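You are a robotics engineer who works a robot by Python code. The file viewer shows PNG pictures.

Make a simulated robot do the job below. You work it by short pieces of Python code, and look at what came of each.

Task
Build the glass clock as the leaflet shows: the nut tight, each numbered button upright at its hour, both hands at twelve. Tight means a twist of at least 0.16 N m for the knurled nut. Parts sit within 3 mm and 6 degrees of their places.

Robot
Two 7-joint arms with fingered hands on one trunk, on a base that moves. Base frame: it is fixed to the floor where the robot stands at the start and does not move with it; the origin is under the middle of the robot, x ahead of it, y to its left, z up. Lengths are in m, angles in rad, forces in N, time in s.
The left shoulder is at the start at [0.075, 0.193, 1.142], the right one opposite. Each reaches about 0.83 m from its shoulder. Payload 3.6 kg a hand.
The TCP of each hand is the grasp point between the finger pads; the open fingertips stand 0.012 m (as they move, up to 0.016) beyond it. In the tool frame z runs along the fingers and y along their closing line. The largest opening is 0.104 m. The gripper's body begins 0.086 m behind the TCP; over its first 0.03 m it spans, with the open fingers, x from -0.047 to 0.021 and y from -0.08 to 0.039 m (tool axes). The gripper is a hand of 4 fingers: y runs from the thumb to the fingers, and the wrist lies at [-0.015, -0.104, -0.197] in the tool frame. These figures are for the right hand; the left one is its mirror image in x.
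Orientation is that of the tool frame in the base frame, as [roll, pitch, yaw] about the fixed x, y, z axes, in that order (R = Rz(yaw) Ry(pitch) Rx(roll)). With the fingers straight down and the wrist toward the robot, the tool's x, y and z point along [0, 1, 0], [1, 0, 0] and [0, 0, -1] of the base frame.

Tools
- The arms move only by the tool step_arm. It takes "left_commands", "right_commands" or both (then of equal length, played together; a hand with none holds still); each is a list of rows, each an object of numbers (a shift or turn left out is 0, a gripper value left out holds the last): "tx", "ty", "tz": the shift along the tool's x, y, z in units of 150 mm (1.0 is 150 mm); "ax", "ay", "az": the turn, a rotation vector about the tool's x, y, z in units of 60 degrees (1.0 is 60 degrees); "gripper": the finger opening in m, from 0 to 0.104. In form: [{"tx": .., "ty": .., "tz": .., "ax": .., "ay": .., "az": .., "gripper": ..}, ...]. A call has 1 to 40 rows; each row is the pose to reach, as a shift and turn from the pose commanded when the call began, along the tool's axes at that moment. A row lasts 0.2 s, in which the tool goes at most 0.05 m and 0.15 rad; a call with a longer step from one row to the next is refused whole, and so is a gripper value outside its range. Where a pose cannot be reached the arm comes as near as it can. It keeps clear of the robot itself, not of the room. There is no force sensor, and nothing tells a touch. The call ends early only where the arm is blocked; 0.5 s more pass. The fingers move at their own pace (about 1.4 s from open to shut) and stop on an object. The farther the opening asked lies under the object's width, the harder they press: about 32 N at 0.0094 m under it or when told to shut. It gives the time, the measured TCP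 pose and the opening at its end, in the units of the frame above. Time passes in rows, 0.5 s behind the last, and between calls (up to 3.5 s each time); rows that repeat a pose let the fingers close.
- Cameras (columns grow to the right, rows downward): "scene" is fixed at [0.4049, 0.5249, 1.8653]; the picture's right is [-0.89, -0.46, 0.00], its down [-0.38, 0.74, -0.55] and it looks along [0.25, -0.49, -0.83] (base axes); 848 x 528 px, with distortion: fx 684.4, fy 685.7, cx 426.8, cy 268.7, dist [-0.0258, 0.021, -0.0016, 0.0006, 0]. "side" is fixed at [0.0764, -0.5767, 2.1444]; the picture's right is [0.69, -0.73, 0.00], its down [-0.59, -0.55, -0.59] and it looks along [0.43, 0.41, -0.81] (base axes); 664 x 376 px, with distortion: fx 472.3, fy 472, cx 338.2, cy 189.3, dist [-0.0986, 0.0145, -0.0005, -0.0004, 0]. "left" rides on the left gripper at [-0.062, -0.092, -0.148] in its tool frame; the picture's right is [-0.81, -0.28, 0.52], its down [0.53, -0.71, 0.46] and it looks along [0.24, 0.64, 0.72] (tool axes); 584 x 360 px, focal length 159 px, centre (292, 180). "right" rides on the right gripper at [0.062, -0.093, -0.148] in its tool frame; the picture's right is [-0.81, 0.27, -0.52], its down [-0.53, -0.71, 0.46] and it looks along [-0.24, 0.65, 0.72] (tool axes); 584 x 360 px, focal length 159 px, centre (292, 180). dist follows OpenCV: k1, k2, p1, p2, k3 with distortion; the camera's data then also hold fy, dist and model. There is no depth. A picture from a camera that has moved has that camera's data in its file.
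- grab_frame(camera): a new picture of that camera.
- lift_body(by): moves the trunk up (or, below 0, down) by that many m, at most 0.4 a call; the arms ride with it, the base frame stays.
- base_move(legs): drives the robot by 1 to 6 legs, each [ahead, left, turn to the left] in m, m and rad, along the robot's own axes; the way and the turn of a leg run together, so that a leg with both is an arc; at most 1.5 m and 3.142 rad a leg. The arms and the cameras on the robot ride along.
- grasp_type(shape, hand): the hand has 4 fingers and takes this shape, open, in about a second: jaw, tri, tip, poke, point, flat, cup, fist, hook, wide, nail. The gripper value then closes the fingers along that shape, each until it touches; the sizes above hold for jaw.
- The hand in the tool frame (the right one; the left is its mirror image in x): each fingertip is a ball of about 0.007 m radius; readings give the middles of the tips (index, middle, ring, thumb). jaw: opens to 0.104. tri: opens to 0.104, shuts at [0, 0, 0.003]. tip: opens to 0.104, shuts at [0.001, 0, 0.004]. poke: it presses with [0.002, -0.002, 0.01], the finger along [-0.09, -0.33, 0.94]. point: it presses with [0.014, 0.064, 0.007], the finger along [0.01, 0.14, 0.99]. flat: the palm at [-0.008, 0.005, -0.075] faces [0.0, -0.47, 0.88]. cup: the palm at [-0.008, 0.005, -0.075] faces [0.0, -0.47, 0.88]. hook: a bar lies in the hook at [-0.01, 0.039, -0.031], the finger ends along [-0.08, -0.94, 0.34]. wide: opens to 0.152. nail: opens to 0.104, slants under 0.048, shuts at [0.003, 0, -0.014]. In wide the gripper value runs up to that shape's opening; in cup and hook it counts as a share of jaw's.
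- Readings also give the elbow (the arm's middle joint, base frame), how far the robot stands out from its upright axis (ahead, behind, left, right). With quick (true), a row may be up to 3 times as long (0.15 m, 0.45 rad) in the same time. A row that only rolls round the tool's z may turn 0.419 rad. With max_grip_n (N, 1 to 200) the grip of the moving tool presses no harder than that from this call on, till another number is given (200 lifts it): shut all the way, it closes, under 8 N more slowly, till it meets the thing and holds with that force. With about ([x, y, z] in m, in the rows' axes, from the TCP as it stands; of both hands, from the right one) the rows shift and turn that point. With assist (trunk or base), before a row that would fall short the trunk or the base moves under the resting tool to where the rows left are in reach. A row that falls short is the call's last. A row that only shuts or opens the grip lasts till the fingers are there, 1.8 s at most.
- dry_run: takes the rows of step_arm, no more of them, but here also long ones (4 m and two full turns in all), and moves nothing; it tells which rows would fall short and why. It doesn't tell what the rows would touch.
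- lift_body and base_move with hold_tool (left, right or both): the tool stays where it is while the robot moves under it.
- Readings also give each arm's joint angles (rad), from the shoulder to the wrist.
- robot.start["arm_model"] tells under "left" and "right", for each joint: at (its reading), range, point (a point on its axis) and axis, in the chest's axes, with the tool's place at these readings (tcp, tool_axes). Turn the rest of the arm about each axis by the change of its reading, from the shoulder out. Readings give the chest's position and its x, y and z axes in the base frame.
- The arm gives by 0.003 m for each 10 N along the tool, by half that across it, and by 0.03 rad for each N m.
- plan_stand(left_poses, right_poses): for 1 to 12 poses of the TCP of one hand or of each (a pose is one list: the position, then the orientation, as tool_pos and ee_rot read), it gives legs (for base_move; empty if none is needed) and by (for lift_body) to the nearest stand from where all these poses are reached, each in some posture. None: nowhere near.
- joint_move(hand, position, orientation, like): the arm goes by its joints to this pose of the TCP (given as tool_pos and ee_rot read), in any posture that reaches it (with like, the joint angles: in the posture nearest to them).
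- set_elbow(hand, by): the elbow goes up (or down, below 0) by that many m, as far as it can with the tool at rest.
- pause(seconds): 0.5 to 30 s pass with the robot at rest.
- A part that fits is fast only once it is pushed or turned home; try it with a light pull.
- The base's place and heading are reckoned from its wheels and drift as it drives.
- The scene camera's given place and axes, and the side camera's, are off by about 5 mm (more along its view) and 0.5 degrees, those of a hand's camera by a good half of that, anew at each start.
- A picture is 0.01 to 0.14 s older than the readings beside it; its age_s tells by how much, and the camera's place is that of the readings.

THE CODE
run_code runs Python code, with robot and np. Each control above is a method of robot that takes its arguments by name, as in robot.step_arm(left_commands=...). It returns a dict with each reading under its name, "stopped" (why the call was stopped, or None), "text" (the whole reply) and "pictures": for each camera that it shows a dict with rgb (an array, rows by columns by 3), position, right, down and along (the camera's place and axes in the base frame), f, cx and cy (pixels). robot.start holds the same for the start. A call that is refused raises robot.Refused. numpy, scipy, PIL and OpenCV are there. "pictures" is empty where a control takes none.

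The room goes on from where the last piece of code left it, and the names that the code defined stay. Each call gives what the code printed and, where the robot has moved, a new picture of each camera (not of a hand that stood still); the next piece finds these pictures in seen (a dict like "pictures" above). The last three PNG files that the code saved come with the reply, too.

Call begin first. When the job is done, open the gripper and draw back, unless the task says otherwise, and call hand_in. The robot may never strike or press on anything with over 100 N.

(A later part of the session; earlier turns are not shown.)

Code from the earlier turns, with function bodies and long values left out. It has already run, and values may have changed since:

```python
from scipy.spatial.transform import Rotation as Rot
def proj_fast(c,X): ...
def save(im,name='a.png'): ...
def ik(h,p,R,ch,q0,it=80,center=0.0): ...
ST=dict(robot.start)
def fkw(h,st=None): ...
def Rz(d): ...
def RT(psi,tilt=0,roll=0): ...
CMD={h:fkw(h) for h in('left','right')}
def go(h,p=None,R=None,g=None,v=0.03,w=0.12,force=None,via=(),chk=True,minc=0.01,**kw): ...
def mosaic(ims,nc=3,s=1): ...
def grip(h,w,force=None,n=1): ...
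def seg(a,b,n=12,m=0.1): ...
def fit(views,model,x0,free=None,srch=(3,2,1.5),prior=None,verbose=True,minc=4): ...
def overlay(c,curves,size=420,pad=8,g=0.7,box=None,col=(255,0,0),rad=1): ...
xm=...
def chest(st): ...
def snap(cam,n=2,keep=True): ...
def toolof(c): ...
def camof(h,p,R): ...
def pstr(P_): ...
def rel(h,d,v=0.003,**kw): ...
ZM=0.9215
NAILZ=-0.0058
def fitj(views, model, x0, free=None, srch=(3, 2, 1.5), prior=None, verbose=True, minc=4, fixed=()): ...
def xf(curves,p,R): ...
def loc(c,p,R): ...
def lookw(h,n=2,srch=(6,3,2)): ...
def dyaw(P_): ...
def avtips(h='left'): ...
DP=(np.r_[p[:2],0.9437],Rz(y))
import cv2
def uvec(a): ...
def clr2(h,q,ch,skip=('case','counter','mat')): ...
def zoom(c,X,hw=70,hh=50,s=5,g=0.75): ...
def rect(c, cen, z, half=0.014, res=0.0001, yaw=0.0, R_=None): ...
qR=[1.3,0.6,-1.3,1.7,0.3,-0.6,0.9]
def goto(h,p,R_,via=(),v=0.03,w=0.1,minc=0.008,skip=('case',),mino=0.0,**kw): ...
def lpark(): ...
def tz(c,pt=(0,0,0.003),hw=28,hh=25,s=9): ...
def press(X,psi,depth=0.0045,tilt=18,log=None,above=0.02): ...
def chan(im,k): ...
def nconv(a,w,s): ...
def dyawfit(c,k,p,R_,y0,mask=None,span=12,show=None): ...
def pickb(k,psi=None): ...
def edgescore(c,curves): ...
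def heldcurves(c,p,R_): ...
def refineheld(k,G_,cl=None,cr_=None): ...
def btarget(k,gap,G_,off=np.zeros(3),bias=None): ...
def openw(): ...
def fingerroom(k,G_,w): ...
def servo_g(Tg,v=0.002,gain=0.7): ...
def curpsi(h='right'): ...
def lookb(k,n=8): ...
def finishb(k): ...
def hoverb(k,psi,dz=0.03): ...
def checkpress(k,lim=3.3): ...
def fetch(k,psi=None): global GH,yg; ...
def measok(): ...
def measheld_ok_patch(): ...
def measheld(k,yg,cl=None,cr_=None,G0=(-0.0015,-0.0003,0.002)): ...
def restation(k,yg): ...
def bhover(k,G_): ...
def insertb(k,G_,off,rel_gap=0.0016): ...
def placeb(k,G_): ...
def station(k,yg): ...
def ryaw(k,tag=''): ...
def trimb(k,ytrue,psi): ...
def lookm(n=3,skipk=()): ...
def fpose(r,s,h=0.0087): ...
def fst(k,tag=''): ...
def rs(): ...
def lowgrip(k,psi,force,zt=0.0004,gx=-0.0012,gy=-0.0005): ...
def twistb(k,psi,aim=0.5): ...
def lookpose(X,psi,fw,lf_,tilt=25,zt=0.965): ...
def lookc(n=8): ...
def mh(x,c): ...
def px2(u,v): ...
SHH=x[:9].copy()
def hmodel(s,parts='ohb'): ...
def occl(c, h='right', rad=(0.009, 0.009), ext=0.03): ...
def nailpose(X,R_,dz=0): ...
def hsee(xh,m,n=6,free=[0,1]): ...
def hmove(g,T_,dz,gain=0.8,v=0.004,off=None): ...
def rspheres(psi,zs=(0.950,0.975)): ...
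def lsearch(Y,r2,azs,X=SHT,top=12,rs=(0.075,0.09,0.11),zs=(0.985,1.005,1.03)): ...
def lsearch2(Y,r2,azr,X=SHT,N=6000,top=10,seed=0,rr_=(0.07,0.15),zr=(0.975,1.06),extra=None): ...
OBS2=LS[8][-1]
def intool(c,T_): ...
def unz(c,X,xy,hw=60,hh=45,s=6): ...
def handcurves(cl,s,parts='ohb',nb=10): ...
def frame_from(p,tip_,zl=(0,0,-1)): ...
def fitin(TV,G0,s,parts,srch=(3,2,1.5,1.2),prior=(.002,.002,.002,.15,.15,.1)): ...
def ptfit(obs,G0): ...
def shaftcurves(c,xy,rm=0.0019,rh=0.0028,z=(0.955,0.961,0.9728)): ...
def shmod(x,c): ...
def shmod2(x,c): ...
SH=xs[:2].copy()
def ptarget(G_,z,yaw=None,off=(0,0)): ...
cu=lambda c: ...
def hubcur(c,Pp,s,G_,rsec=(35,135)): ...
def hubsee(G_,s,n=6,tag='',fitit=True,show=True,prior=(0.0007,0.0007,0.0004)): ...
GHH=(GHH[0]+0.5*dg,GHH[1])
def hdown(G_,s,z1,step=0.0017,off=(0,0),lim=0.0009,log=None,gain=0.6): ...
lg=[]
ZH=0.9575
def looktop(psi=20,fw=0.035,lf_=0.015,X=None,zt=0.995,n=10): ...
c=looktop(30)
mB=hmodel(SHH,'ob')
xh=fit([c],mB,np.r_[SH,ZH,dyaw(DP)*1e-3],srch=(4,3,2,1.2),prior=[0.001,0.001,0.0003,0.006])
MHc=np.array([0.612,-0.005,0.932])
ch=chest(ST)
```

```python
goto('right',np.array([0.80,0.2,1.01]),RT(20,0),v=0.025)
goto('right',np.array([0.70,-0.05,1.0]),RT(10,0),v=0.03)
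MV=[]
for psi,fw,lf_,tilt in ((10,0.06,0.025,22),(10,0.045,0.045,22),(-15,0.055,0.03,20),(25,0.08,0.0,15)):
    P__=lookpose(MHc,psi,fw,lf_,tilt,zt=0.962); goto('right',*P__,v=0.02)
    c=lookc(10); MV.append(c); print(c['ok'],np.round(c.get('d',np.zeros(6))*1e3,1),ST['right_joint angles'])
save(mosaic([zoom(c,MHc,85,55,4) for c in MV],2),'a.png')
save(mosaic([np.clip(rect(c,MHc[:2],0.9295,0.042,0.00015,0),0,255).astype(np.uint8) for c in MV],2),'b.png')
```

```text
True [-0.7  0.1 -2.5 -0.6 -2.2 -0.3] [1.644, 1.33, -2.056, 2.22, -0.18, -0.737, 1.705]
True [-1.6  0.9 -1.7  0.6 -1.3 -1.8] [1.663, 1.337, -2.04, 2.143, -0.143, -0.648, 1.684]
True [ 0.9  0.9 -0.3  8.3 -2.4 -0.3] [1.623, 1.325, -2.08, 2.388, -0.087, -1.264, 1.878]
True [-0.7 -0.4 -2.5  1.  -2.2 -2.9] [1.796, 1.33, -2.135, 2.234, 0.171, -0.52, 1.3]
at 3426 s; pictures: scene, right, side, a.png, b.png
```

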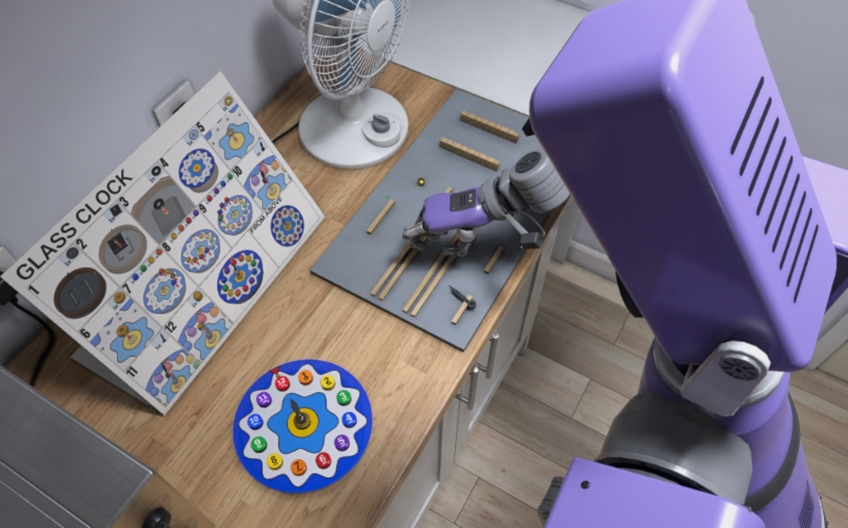

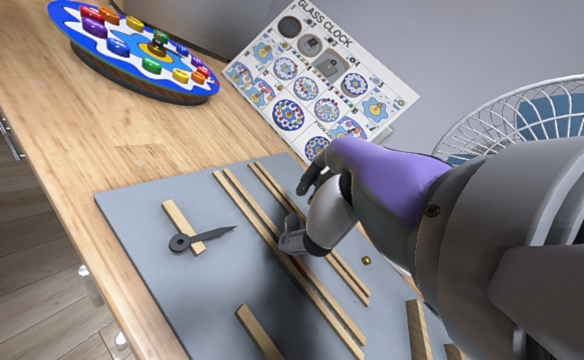

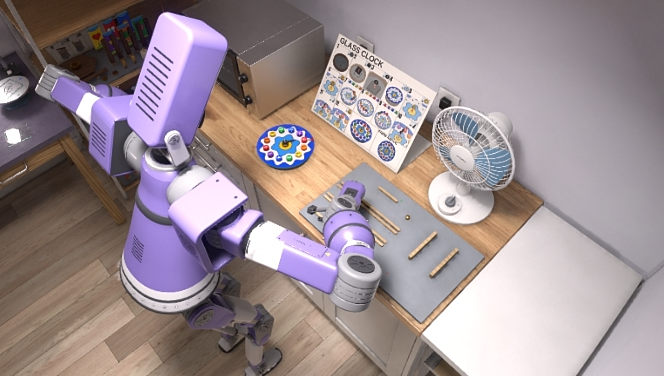

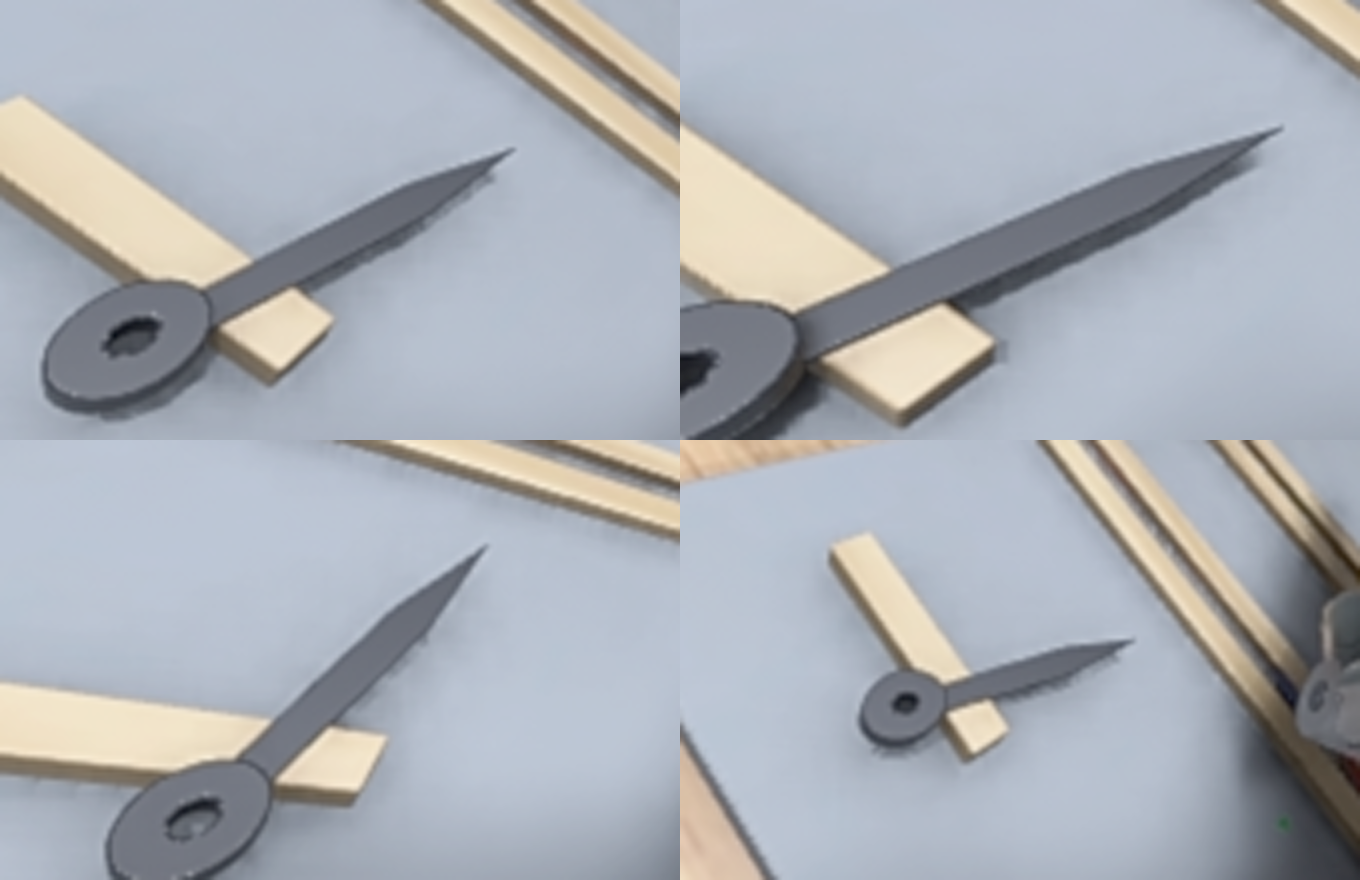

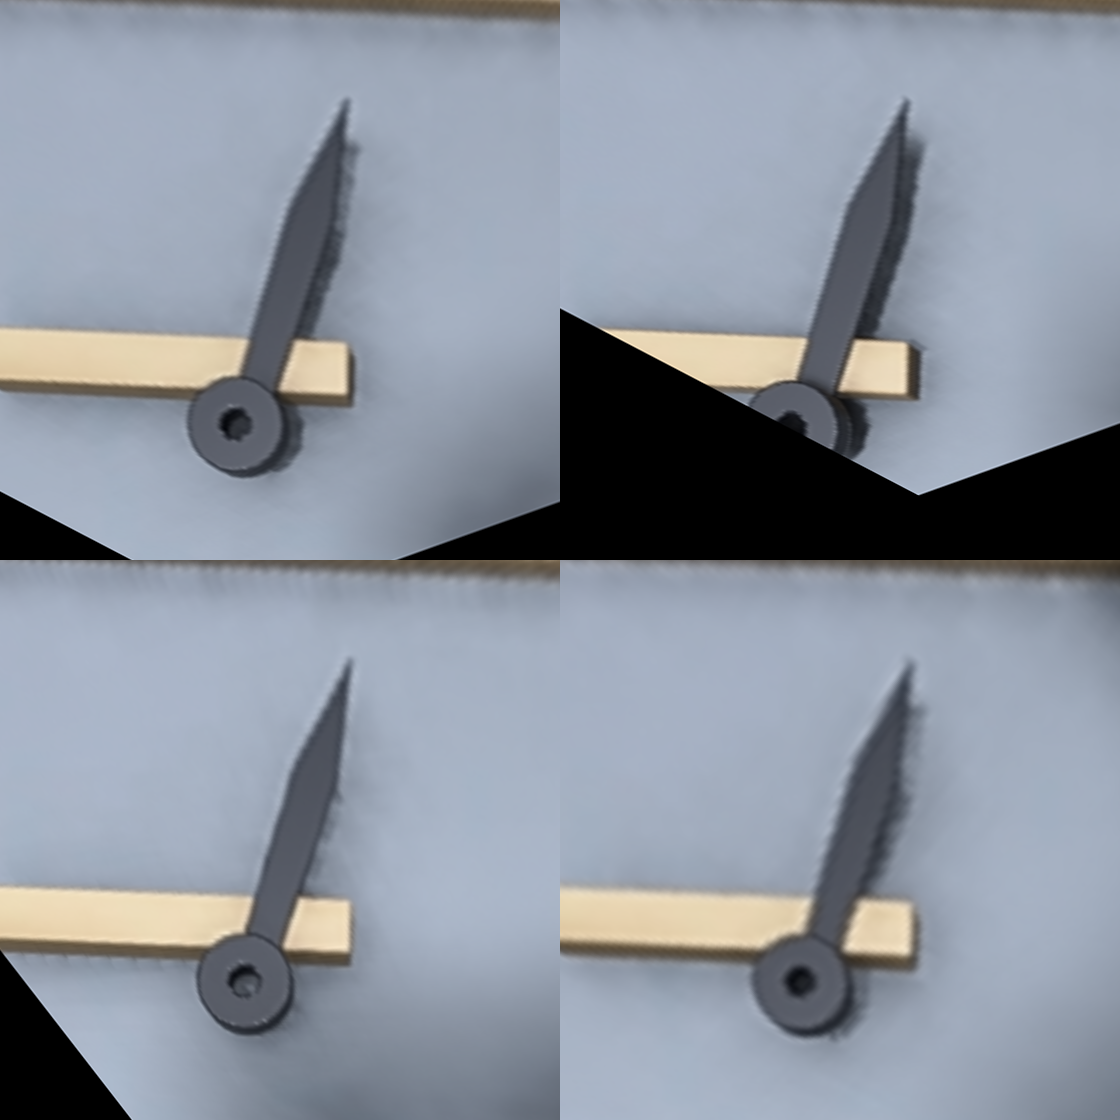

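```python
def px3(u,v): return np.array([MHc[0]+(280-v)*0.00015,MHc[1]-(u-280)*0.00015])
hub=px3(241,426); tp2=px3(349,98); yM=np.degrees(np.arctan2(*(tp2-hub)[::-1])); print(hub,tp2,yM,np.linalg.norm(tp2-hub))
sA=px3(350,341); sB=px3(0,328); ys=np.degrees(np.arctan2(*(sB-sA)[::-1])); print(sA,ys)
def mm(x,c):
    p=x[9:12]; R=Rz(x[12]*1e3)@Rot.from_rotvec([x[13]*10,x[14]*10,0]).as_matrix()
    out=xf(handcurves(loc(c,p,R),x[:9]),p,R)
    A=x[15:18]; u=uvec(x[18]*1e3); v=uvec(x[18]*1e3+90)   # far corner at the -y end, u along the stick, v toward the robot
    out+=[seg(A+0.016*u,A+0.05*u,10),seg(A,A+0.006*u,4),seg(A+x[19]*v+0.028*u,A+x[19]*v+0.05*u,8),seg(A+x[19]*v,A+x[19]*v+0.007*u,4),seg(A,A+x[19]*v,5)]
    return out
x0=[0.0069,0.0021,0.0045,0.001,0.002,0.034,0.0034,0.052,0.001]+[*hub,0.9293,yM*1e-3,0,0]+[*sA,0.9293,ys*1e-3,0.008]
x,vv=fitj(MV,mm,x0,srch=(4,3,2,1.5,1.2),prior=[0.0005,0.0005,0.002,0.0005,0.001,0.002,0.001,0.002,0.0002,0.003,0.003,0.003,0.003,0.005,0.005,0.003,0.003,0.003,0.003,0.001])
save(mosaic([overlay(c,mm(x,c),size=600) for c in vv],2),'a.png'); xM=x.copy()
```

```text
[0.5901 0.0008] [ 0.6393 -0.0153] -18.225075111354453 0.051798455575432
[ 0.6028 -0.0155] 87.8728488871492
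fitj [0.00697, 0.00223, 0.00462, 0.00092, 0.00288, 0.03357, 0.00352, 0.05209, 0.00104, 0.58936, 1e-05, 0.92966, -0.01797, 0.00257, -0.00153, 0.60289, -0.01546, 0.92876, 0.08765, 0.00778] sd [0.04 0.02 0.22 0.22 0.09 0.46 0.07 0.48 0.19 0.19 0.23 0.69 0.16 1.45 0.81 0.23 0.18 0.64 0.05 0.04] res 0.1 505
at 3426 s; pictures: a.png
```

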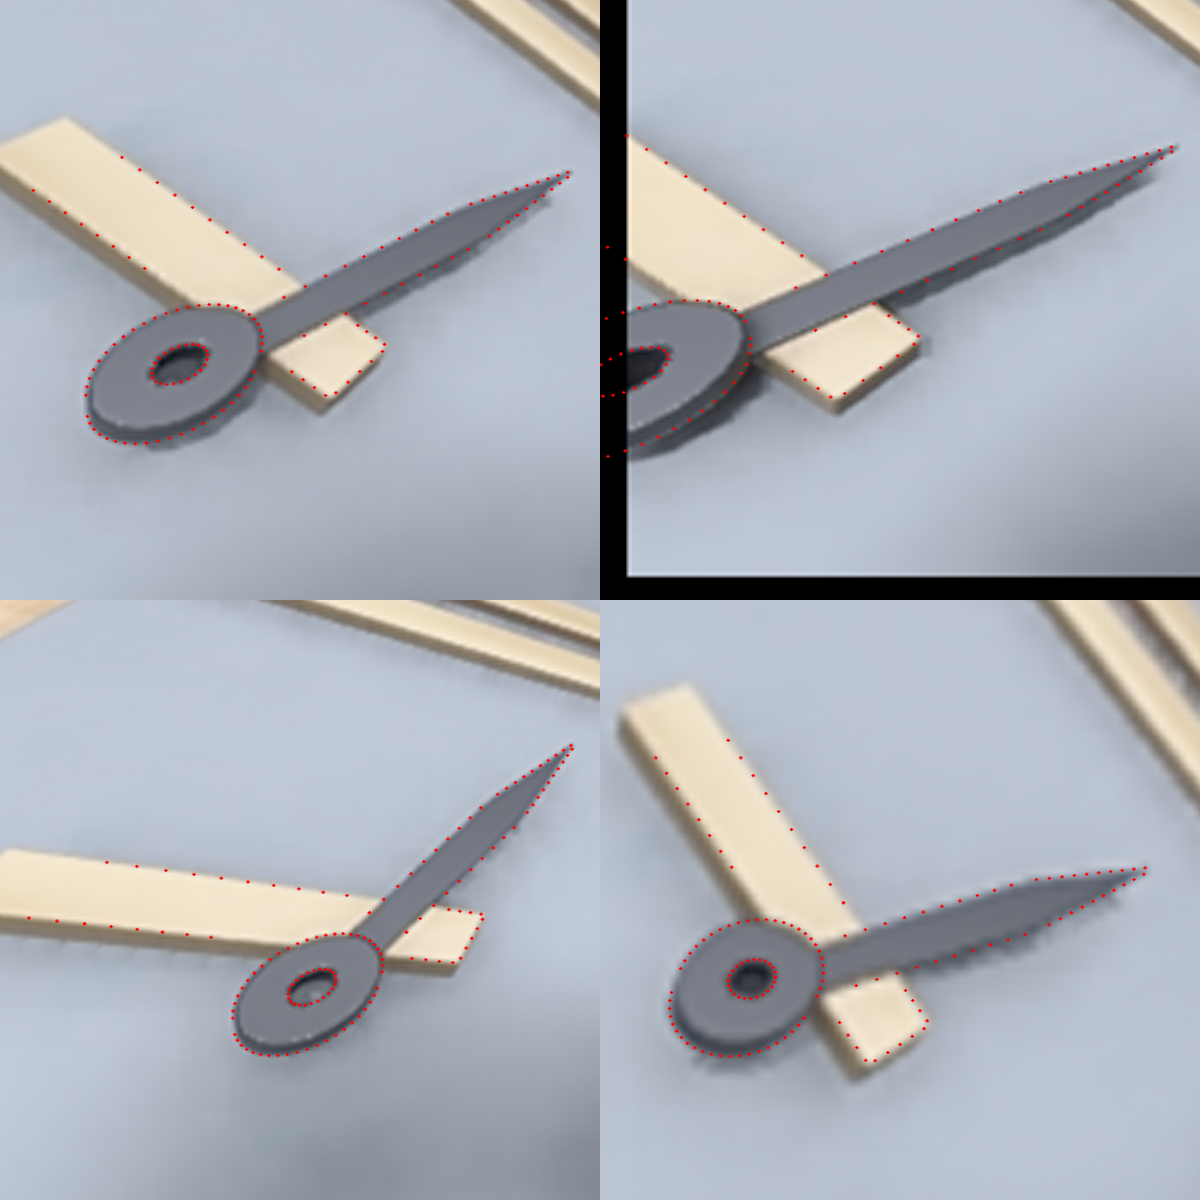

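```python
SMH=xM[:9].copy(); SMH[4]=0.0024; SMH[6]=0.0034; MHP=np.r_[xM[9:11],0.9294]; MHY=xM[12]*1e3
R_=RT(90,0); OFFM=np.array([0.0020,-0.0015,NAILZ-0.0023])
Pk=(MHP-R_@OFFM,R_)
q,e,m=ik('right',*Pk,chest(ST),np.array(ST['right_joint angles']),it=80,center=0.05); print(q,e,m,clr2('right',q,chest(ST),('mat',)))
rel('right',[0,0,0.025],0.01)
goto('right',np.array([0.62,-0.03,0.985]),RT(25,0),v=0.02)
goto('right',Pk[0]+[0,0,0.04],R_,v=0.015,w=0.09)
grip('right',0.024,force=5,n=4)
def hsee2(xh,m,n=6,free=[0,1]):
    c=occl(lookw('right',n)); x=fit([c],m,xh,free=free,prior=[0.003,0.003,0.001,0.003],verbose=False); T_=toolof(c)
    g=T_[1].T@(x[:3]-T_[0]); print('in tool',np.round(g*1e3,2),'xy',np.round(x[:2],4),'res',round(fit.res,2),fit.n,'z',round(T_[0][2],4),c['ok'],np.round(c['d'][:3]*1e3,1),np.round(np.sqrt(np.diag(c['cov']))[:3]*1e3,2)); return c,x,g,T_
mM=hmodel(SMH,'oh'); c,xm,g,T_=hsee2(np.r_[MHP,MHY*1e-3],mM); print(ST['right_joint angles'])
save(np.hstack([overlay(c,mM(xm,c),size=500,pad=25),overlay(c,[],size=500,box=(290,215,90))]),'a.png')
```

```text
[ 1.8008  1.1474 -2.1193  2.0515 -1.2439  0.6129  2.1174] 5.793907415107153e-06 0.44633831283031844 (0.016, 'counter/fing')
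Traceback (most recent call last):
  File "code423", line 12, in <module>
    mM=hmodel(SMH,'oh'); c,xm,g,T_=hsee2(np.r_[MHP,MHY*1e-3],mM); print(ST['right_joint angles'])
                                   ~~~~~^^^^^^^^^^^^^^^^^^^^^^^^
  File "code423", line 11, in hsee2
    g=T_[1].T@(x[:3]-T_[0]); print('in tool',np.round(g*1e3,2),'xy',np.round(x[:2],4),'res',round(fit.res,2),fit.n,'z',round(T_[0][2],4),c['ok'],np.round(c['d'][:3]*1e3,1),np.round(np.sqrt(np.diag(c['cov']))[:3]*1e3,2)); return c,x,g,T_
                                                                                                                                                          ~^^^^^
KeyError: 'd'
at 3432 s; pictures: scene, right, side
```

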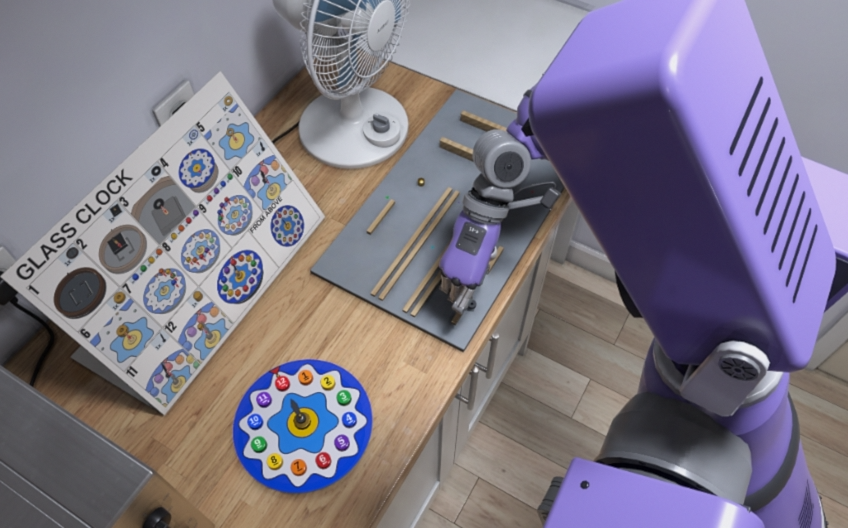

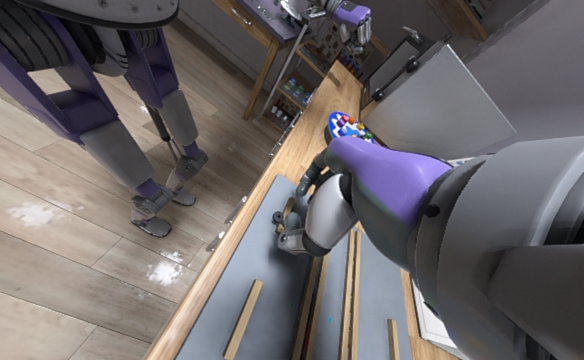

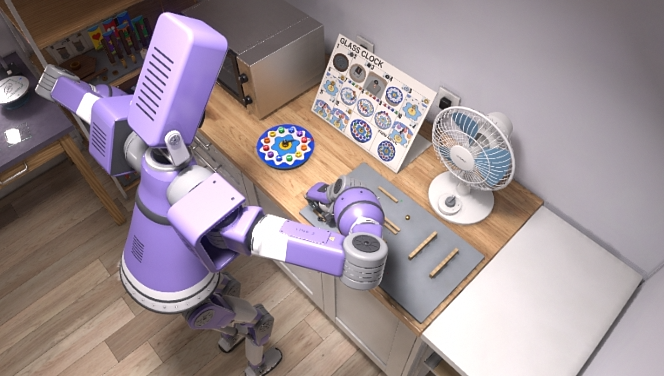

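```python
print(ST['right_joint angles'])
Xt=np.array([0.629,0.040,ZM])
goto('right',*nailpose(Xt,R_,0.03),v=0.015,skip=('case','mat'))
go('right',*nailpose(Xt,R_,0.005),v=0.005,chk=False)
zs=[]
for i in range(8):
    rel('right',[0,0,-0.001],0.001); z=toolof(snap('right',1))[0][2]; zs.append(z); print(round(CMD['right'][0][2],4),round(z,4))
    if len(zs)>2 and zs[-3]-zs[-1]<0.0007: break
c=snap('right',4); save(tz(c,(0,0,-0.006),50,40,8),'a.png')
go('right',*nailpose(Xt,R_,0.04),v=0.008,chk=False)
```

```text
[1.885, 1.194, -2.073, 2.11, 1.913, -0.709, -0.963]
0.9197 0.9208
0.9187 0.9206
0.9177 0.9201
0.9167 0.9182
0.9157 0.917
0.9147 0.9162
0.9137 0.9159
0.9127 0.9151
at 3440 s; pictures: scene, right, side, a.png
```

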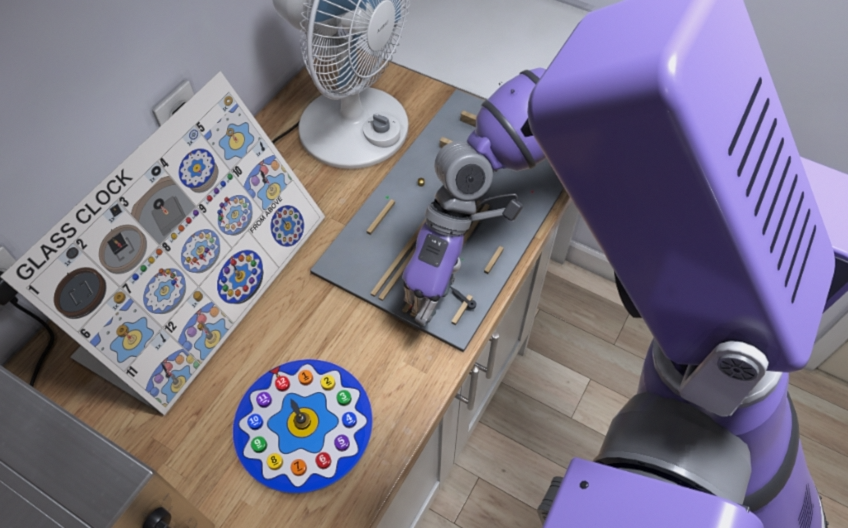

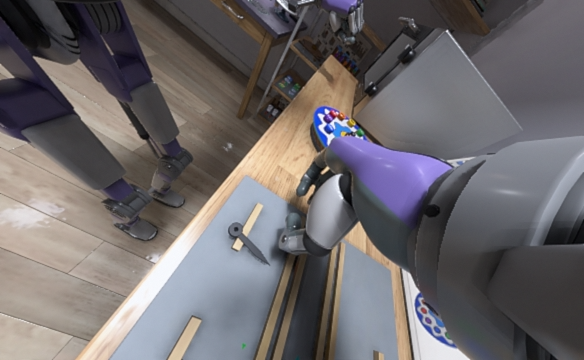

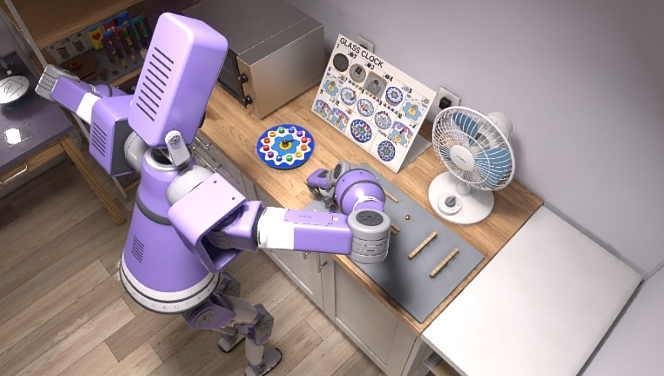

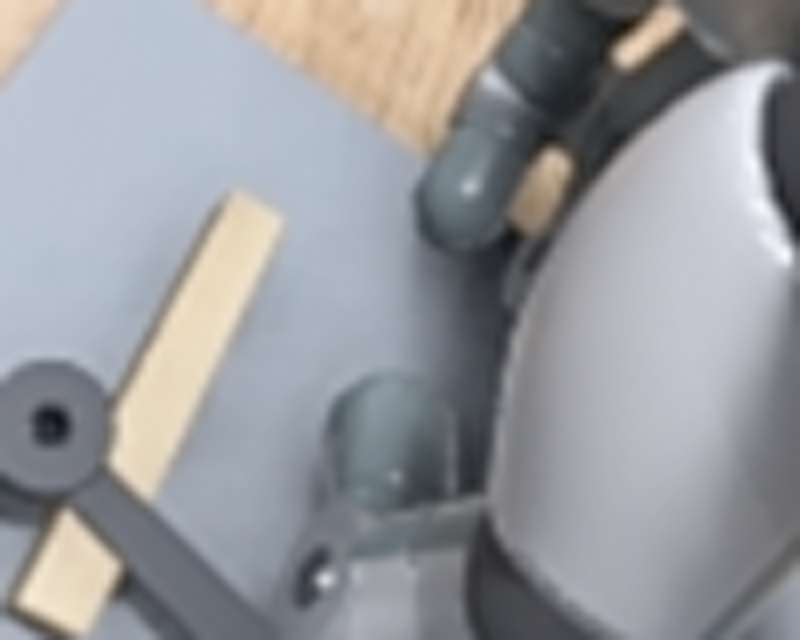

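```python
go('right',*nailpose(Xt,R_,0.005),v=0.006,chk=False); go('right',*nailpose(Xt,R_,-0.001),v=0.002,chk=False)
zs=[]
for i in range(6):
    c=snap('right',1); z=toolof(c)[0][2]; zs.append(z); print(round(CMD['right'][0][2],4),round(z,4),round(fkw('right')[0][2],4),np.round(avtips('right')[[0,3],2]*1e3,1))
    if len(zs)>3 and zs[-4]-zs[-1]<0.0010: break
    rel('right',[0,0,-0.001],0.001)
c=snap('right',6); mB=hmodel(SMH,'oh'); xm=fit([c],mB,np.r_[MHP,MHY*1e-3],srch=(4,3,2,1.2),free=[0,1]); T_=toolof(c)
go('right',*nailpose(Xt,R_,0.04),v=0.008,chk=False)
```

```text
0.9147 0.9168 0.9163 [-14.4 -15.7]
0.9137 0.9161 0.9155 [-14.4 -15.7]
0.9127 0.9157 0.9155 [-13.6 -15.7]
0.9117 0.9154 0.9151 [-14.5 -15.2]
0.9107 0.9155 0.9146 [-14.5 -15.2]
fit [0.59179, 0.00118, 0.9294, -0.01797] sd(mm) [0.05 0.05] res 0.1 n 67
at 3446 s; pictures: scene, side
```

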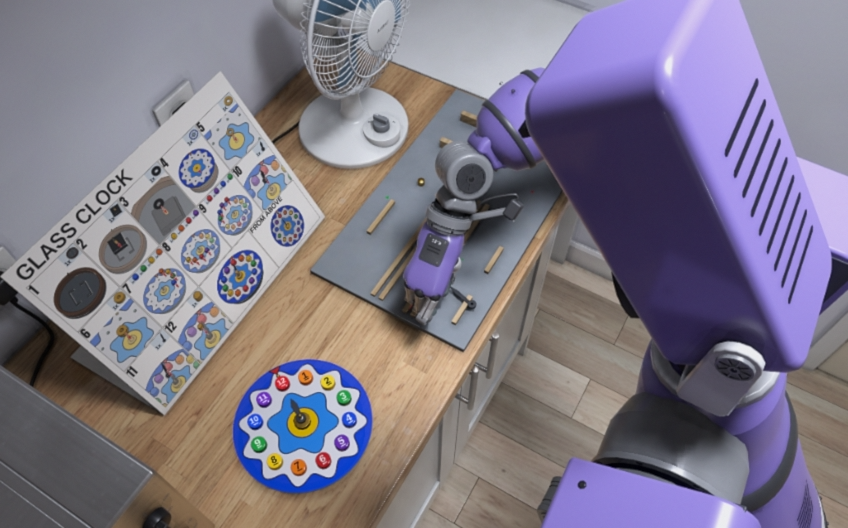

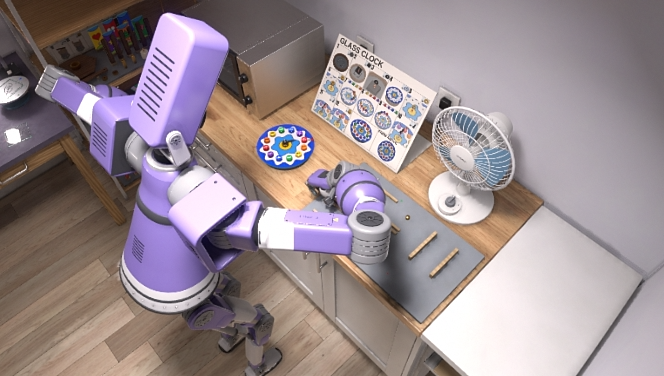

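```python
go('right',xm[:3]-R_@OFFM+[0,0,0.03],R_,v=0.012,chk=False)
go('right',xm[:3]-R_@OFFM+[0,0,0.016],R_,v=0.006,chk=False)
c,xm,g,T_=hsee(xm,mM); hmove(g,T_,0.009,1.0,0.003,off=OFFM)
c,xm,g,T_=hsee(xm,mM); hmove(g,T_,0.0045,0.7,0.002,off=OFFM)
c,xm,g,T_=hsee(xm,mM); print(xm, np.round(avtips('right')[[0,3]]*1e3,1).tolist(), pstr(T_))
save(np.hstack([overlay(c,mM(xm,c),size=600,pad=25),overlay(c,[],size=600,box=(300,205,70))]),'a.png')
```

```text
in tool [ 3.   -3.38  8.43] res 0.08 45 z 0.9378
in tool [ 3.13 -3.76  2.13] res 0.62 47 z 0.9315
in tool [ 3.48 -3.58 -3.6 ] res 0.71 42 z 0.9258
[ 0.5903 -0.0041  0.9294 -0.018 ] [[2.3, 18.6, -13.0], [2.3, -20.2, -15.2]] [ 0.5938 -0.0005  0.9258] yaw 179.87 tilt [-0.02 -0.03]
at 3451 s; pictures: scene, right, side, a.png
```

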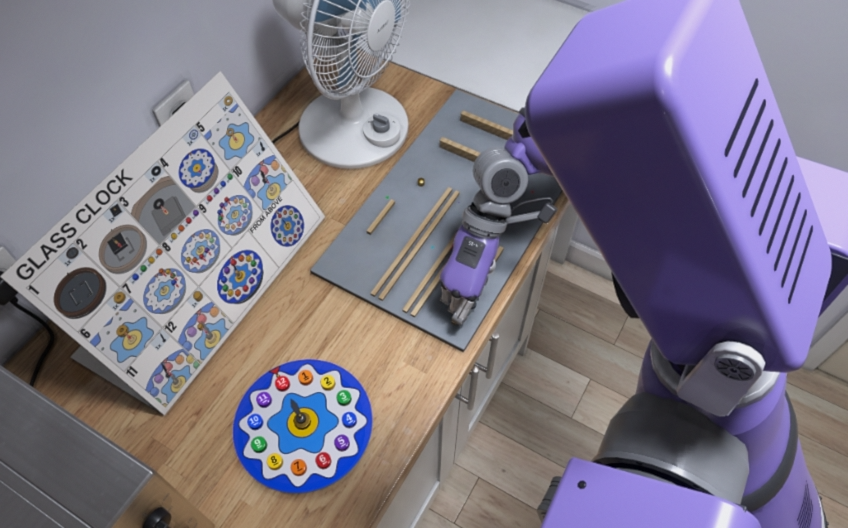

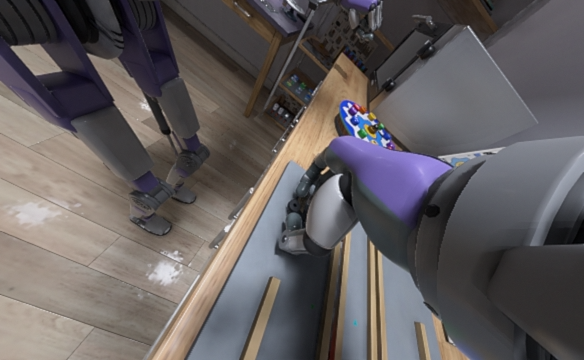

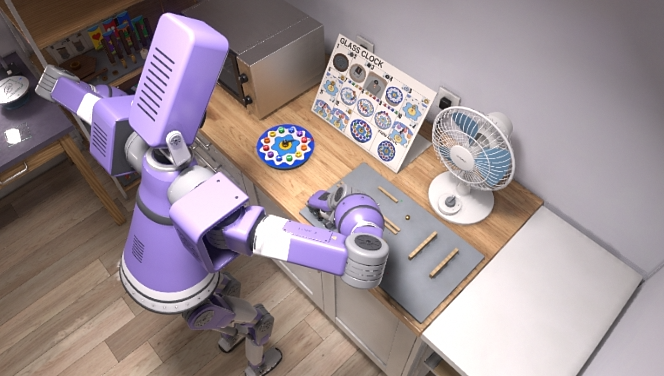

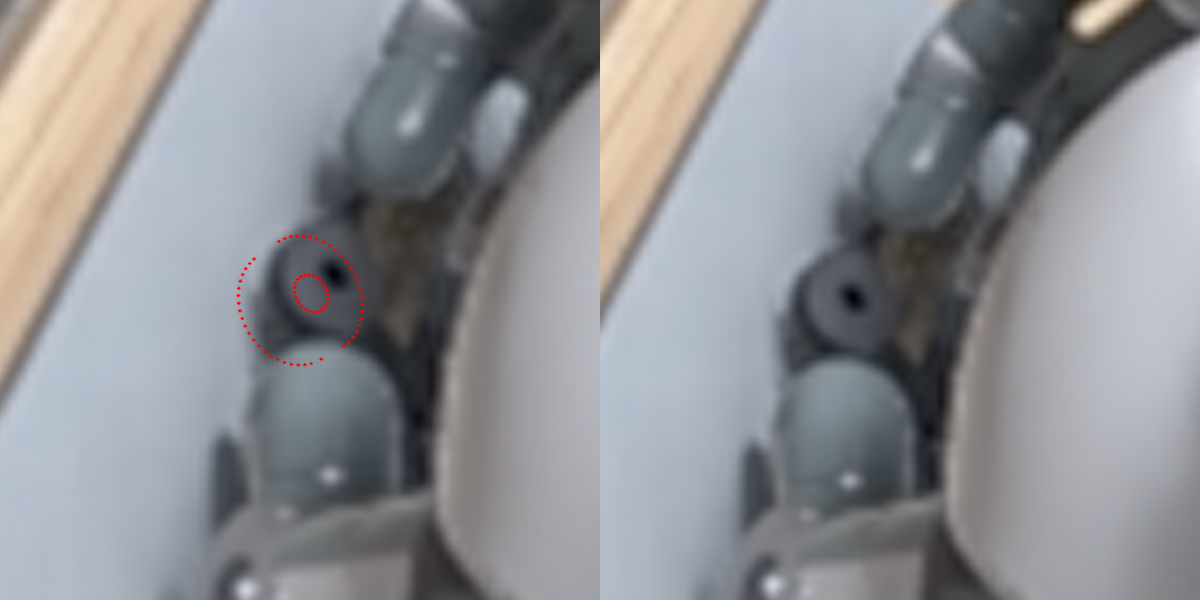

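```python
def bestfit(c,m,x0,rng=0.004,st=0.001):
    best=None
    for dx in np.arange(-rng,rng+1e-6,st):
        for dy in np.arange(-rng,rng+1e-6,st):
            x=np.array(x0,float); x[:2]+=[dx,dy]; cu=[]
            for X,T in m(x,c):
                uv=proj_fast(c,X); ii=np.clip(uv.round().astype(int),0,[583,359]); k=~c['occ'][ii[:,1],ii[:,0]]
                if k.sum(): cu.append((X[k],T[k]))
            s_=edgescore(c,cu)
            if best is None or s_>best[0]: best=(s_,x)
    return fit([c],m,best[1],free=[0,1],srch=(1.5,1.2),prior=[0.003,0.003,0.001,0.003],verbose=False)
def hsee(xh,m,n=6,rng=0.003):
    c=occl(snap('right',n)); x=bestfit(c,m,xh,rng); T_=toolof(c)
    g=T_[1].T@(x[:3]-T_[0]); print('in tool',np.round(g*1e3,2),np.round(x[:2],4),'res',round(fit.res,2),fit.n,'z',round(T_[0][2],4)); return c,x,g,T_
c,xm,g,T_=hsee(np.r_[0.5918,0.0,xm[2:]],mM,10,0.004)
save(np.hstack([overlay(c,mM(xm,c),size=600,pad=15),overlay(c,[],size=600,box=(300,205,70))]),'a.png')
```

```text
in tool [ 1.35  0.09 -3.6 ] [ 0.5925 -0.0004] res 0.37 58 z 0.9258
at 3451 s; pictures: a.png
```

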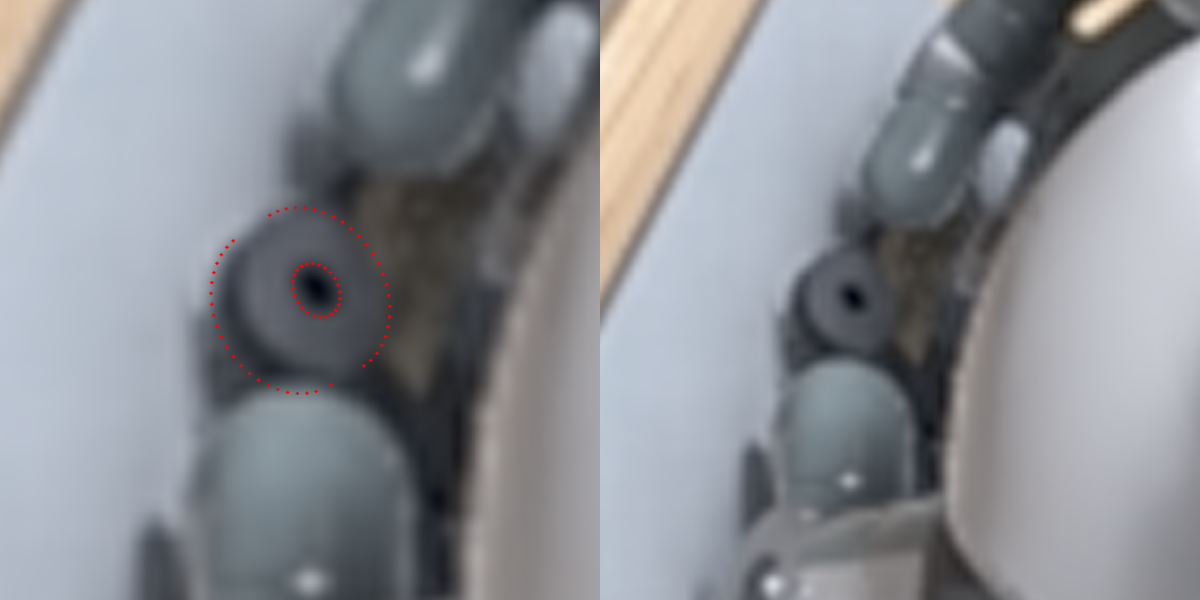

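```python
OFFM=np.array([0.0017,-0.0006,NAILZ-0.0023])
hmove(g,T_,0.002,0.7,0.0015,off=OFFM); c,xm,g,T_=hsee(xm,mM,8,0.002); im0=overlay(c,mM(xm,c),size=500,box=(300,205,60))
hmove(g,T_,0.0,0.6,0.001,off=OFFM); c,xm,g,T_=hsee(xm,mM,8,0.002); print(CMD['right'][0]-T_[0],np.round(avtips('right')[[0,3]]*1e3,1).tolist())
save(np.hstack([im0,overlay(c,mM(xm,c),size=500,box=(300,205,60)),overlay(c,[],size=500,box=(300,205,60))]),'a.png')
```

```text
in tool [ 0.91  0.34 -6.35] [0.5931 0.0003] res 0.16 60 z 0.923
in tool [ 1.55 -0.95 -8.62] [0.5917 0.0007] res 0.32 59 z 0.9208
[-0.0005 -0.0014 -0.001 ] [[2.3, 18.6, -13.0], [2.3, -20.2, -15.2]]
at 3453 s; pictures: scene, right, side, a.png
```

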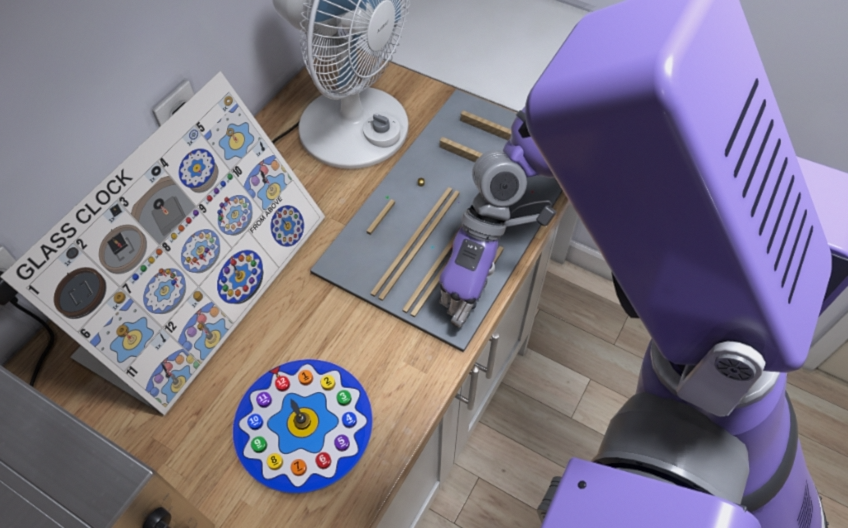

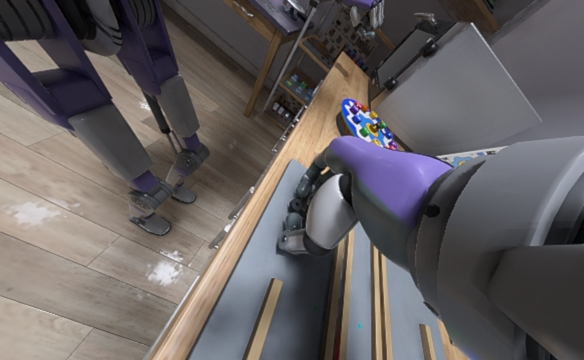

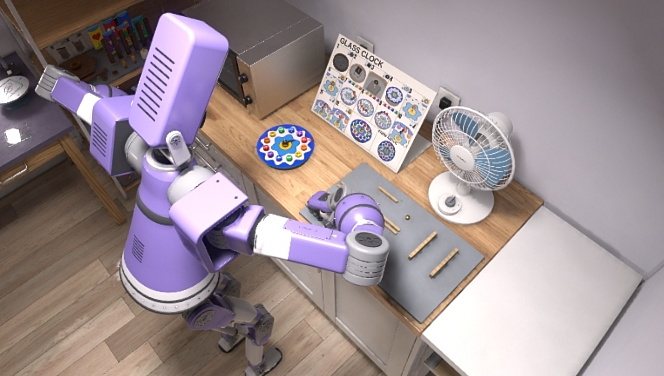

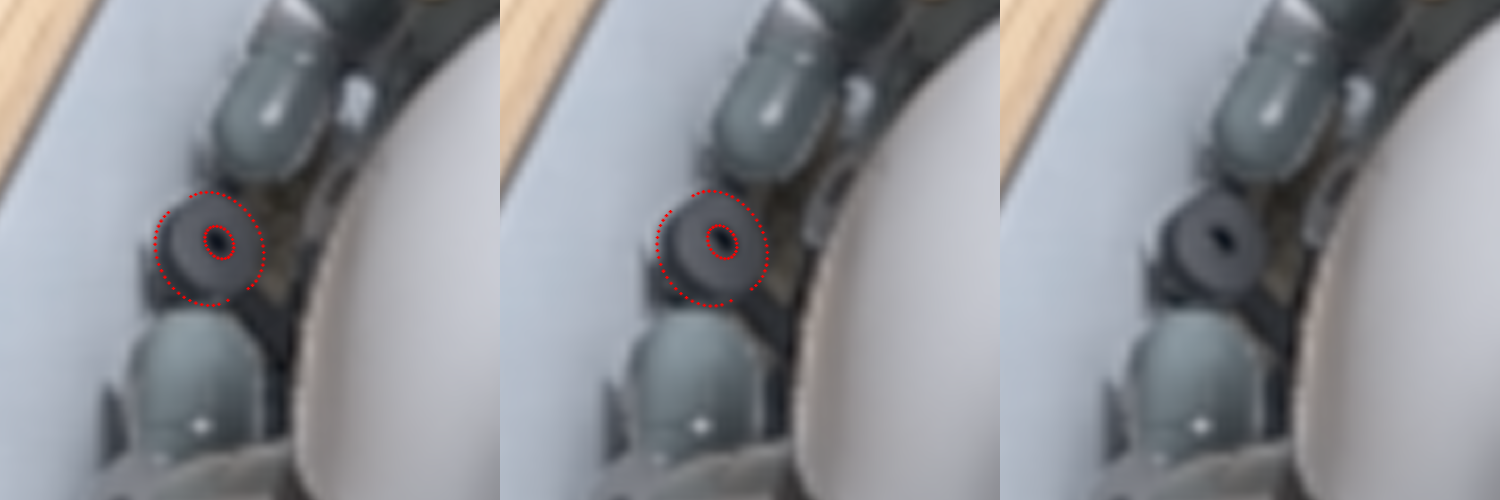

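```python
c0=c; grip('right',0.0,force=5,n=3); print(ST['right_grip_width'],np.round(avtips('right')[[0,3]]*1e3,1).tolist())
c1=snap('right',6); s1=snap('scene',4)
save(np.hstack([overlay(c_,[],size=500,box=(300,205,60)) for c_ in (c0,c1)]+[cv2.resize(zoom(s1,MHc,35,35,8),(500,500))]),'a.png')
```

```text
0.0106 [[4.1, 10.0, -13.9], [2.8, -14.4, -15.8]]
at 3454 s; pictures: scene, right, side, a.png
```

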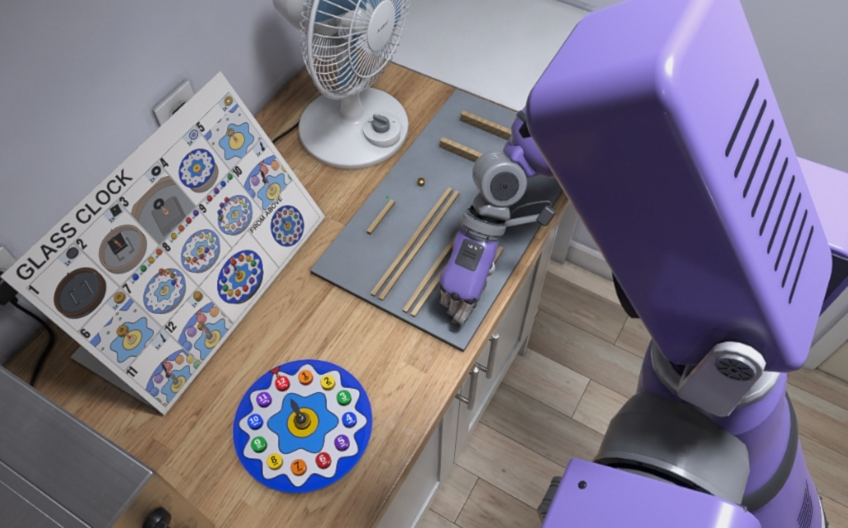

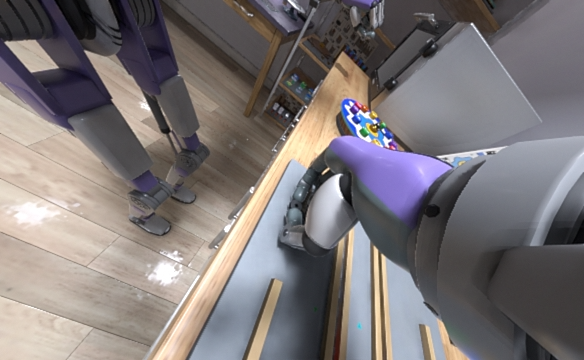

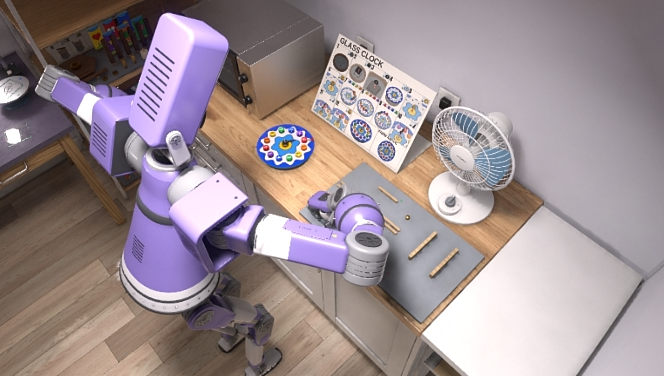

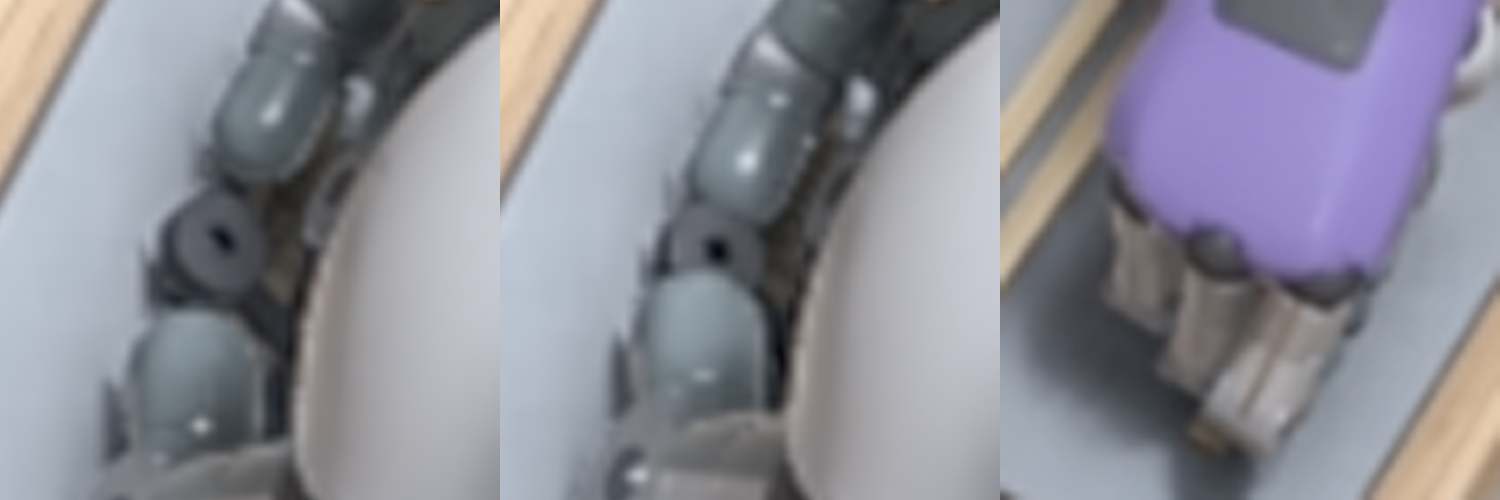

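```python
rel('right',[0,0,0.008],0.004); c2=snap('right',6); w2=ST['right_grip_width']
rel('right',[0,0,0.012],0.008); c3=snap('right',6); print(w2,ST['right_grip_width'],np.round(avtips('right')[[0,3]]*1e3,1).tolist())
save(np.hstack([overlay(c_,[],size=500,box=(300,205,60)) for c_ in (c1,c2,c3)]),'b.png')
assert ST['right_grip_width']>0.007
rel('right',[0,0,0.992-CMD['right'][0][2]],0.012)
goto('right',np.r_[SH,0.992]-RT(76,0)@np.array([0.0025,-0.002,0]),RT(76,0),v=0.02,w=0.07)
goto('left',*OBS2,via=[(np.array([0.63,0.47,1.06]),OBS2[1])],skip=(),mino=0.01)
IV=[]; P0=CMD['right']
for dz,psi in ((0,76),(0.13,76),(0.13,50),(-0.008,50),(-0.008,100)):
    goto('right',P0[0]+[0,0,dz],RT(psi,0),v=0.015,w=0.07,mino=0.008)
    a=lookw('left',8); b=lookw('right',8); IV.append((a,toolof(b),b)); print(a['ok'],b['ok'],np.round(b['d']*1e3,1),ST['right_grip_width'])
TV=[intool(a,T_) for a,T_,b in IV]; X0=np.array([-0.012,-0.006,-0.009])
save(mosaic([zoom(c_,X0,60,45,5) for c_ in TV],3),'a.png')
```

```text
0.008 0.008 [[3.8, 10.5, -13.3], [2.9, -14.1, -15.0]]
True True [-0.9 -1.5 -1.2  0.7 -2.6  0.7] 0.0079
True True [ 0.4  0.3 -0.5  1.9 -6.3  1.6] 0.0064
True True [-0.4 -0.4 -1.1  2.5 -3.8 -1. ] 0.0064
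True True [-0.1 -1.2 -1.7 -1.3 -3.9  0.1] 0.0063
True True [-3.1 -3.  -0.6 -7.2  4.2 11.9] 0.0063
at 3473 s; pictures: scene, right, left, side, b.png, a.png
```

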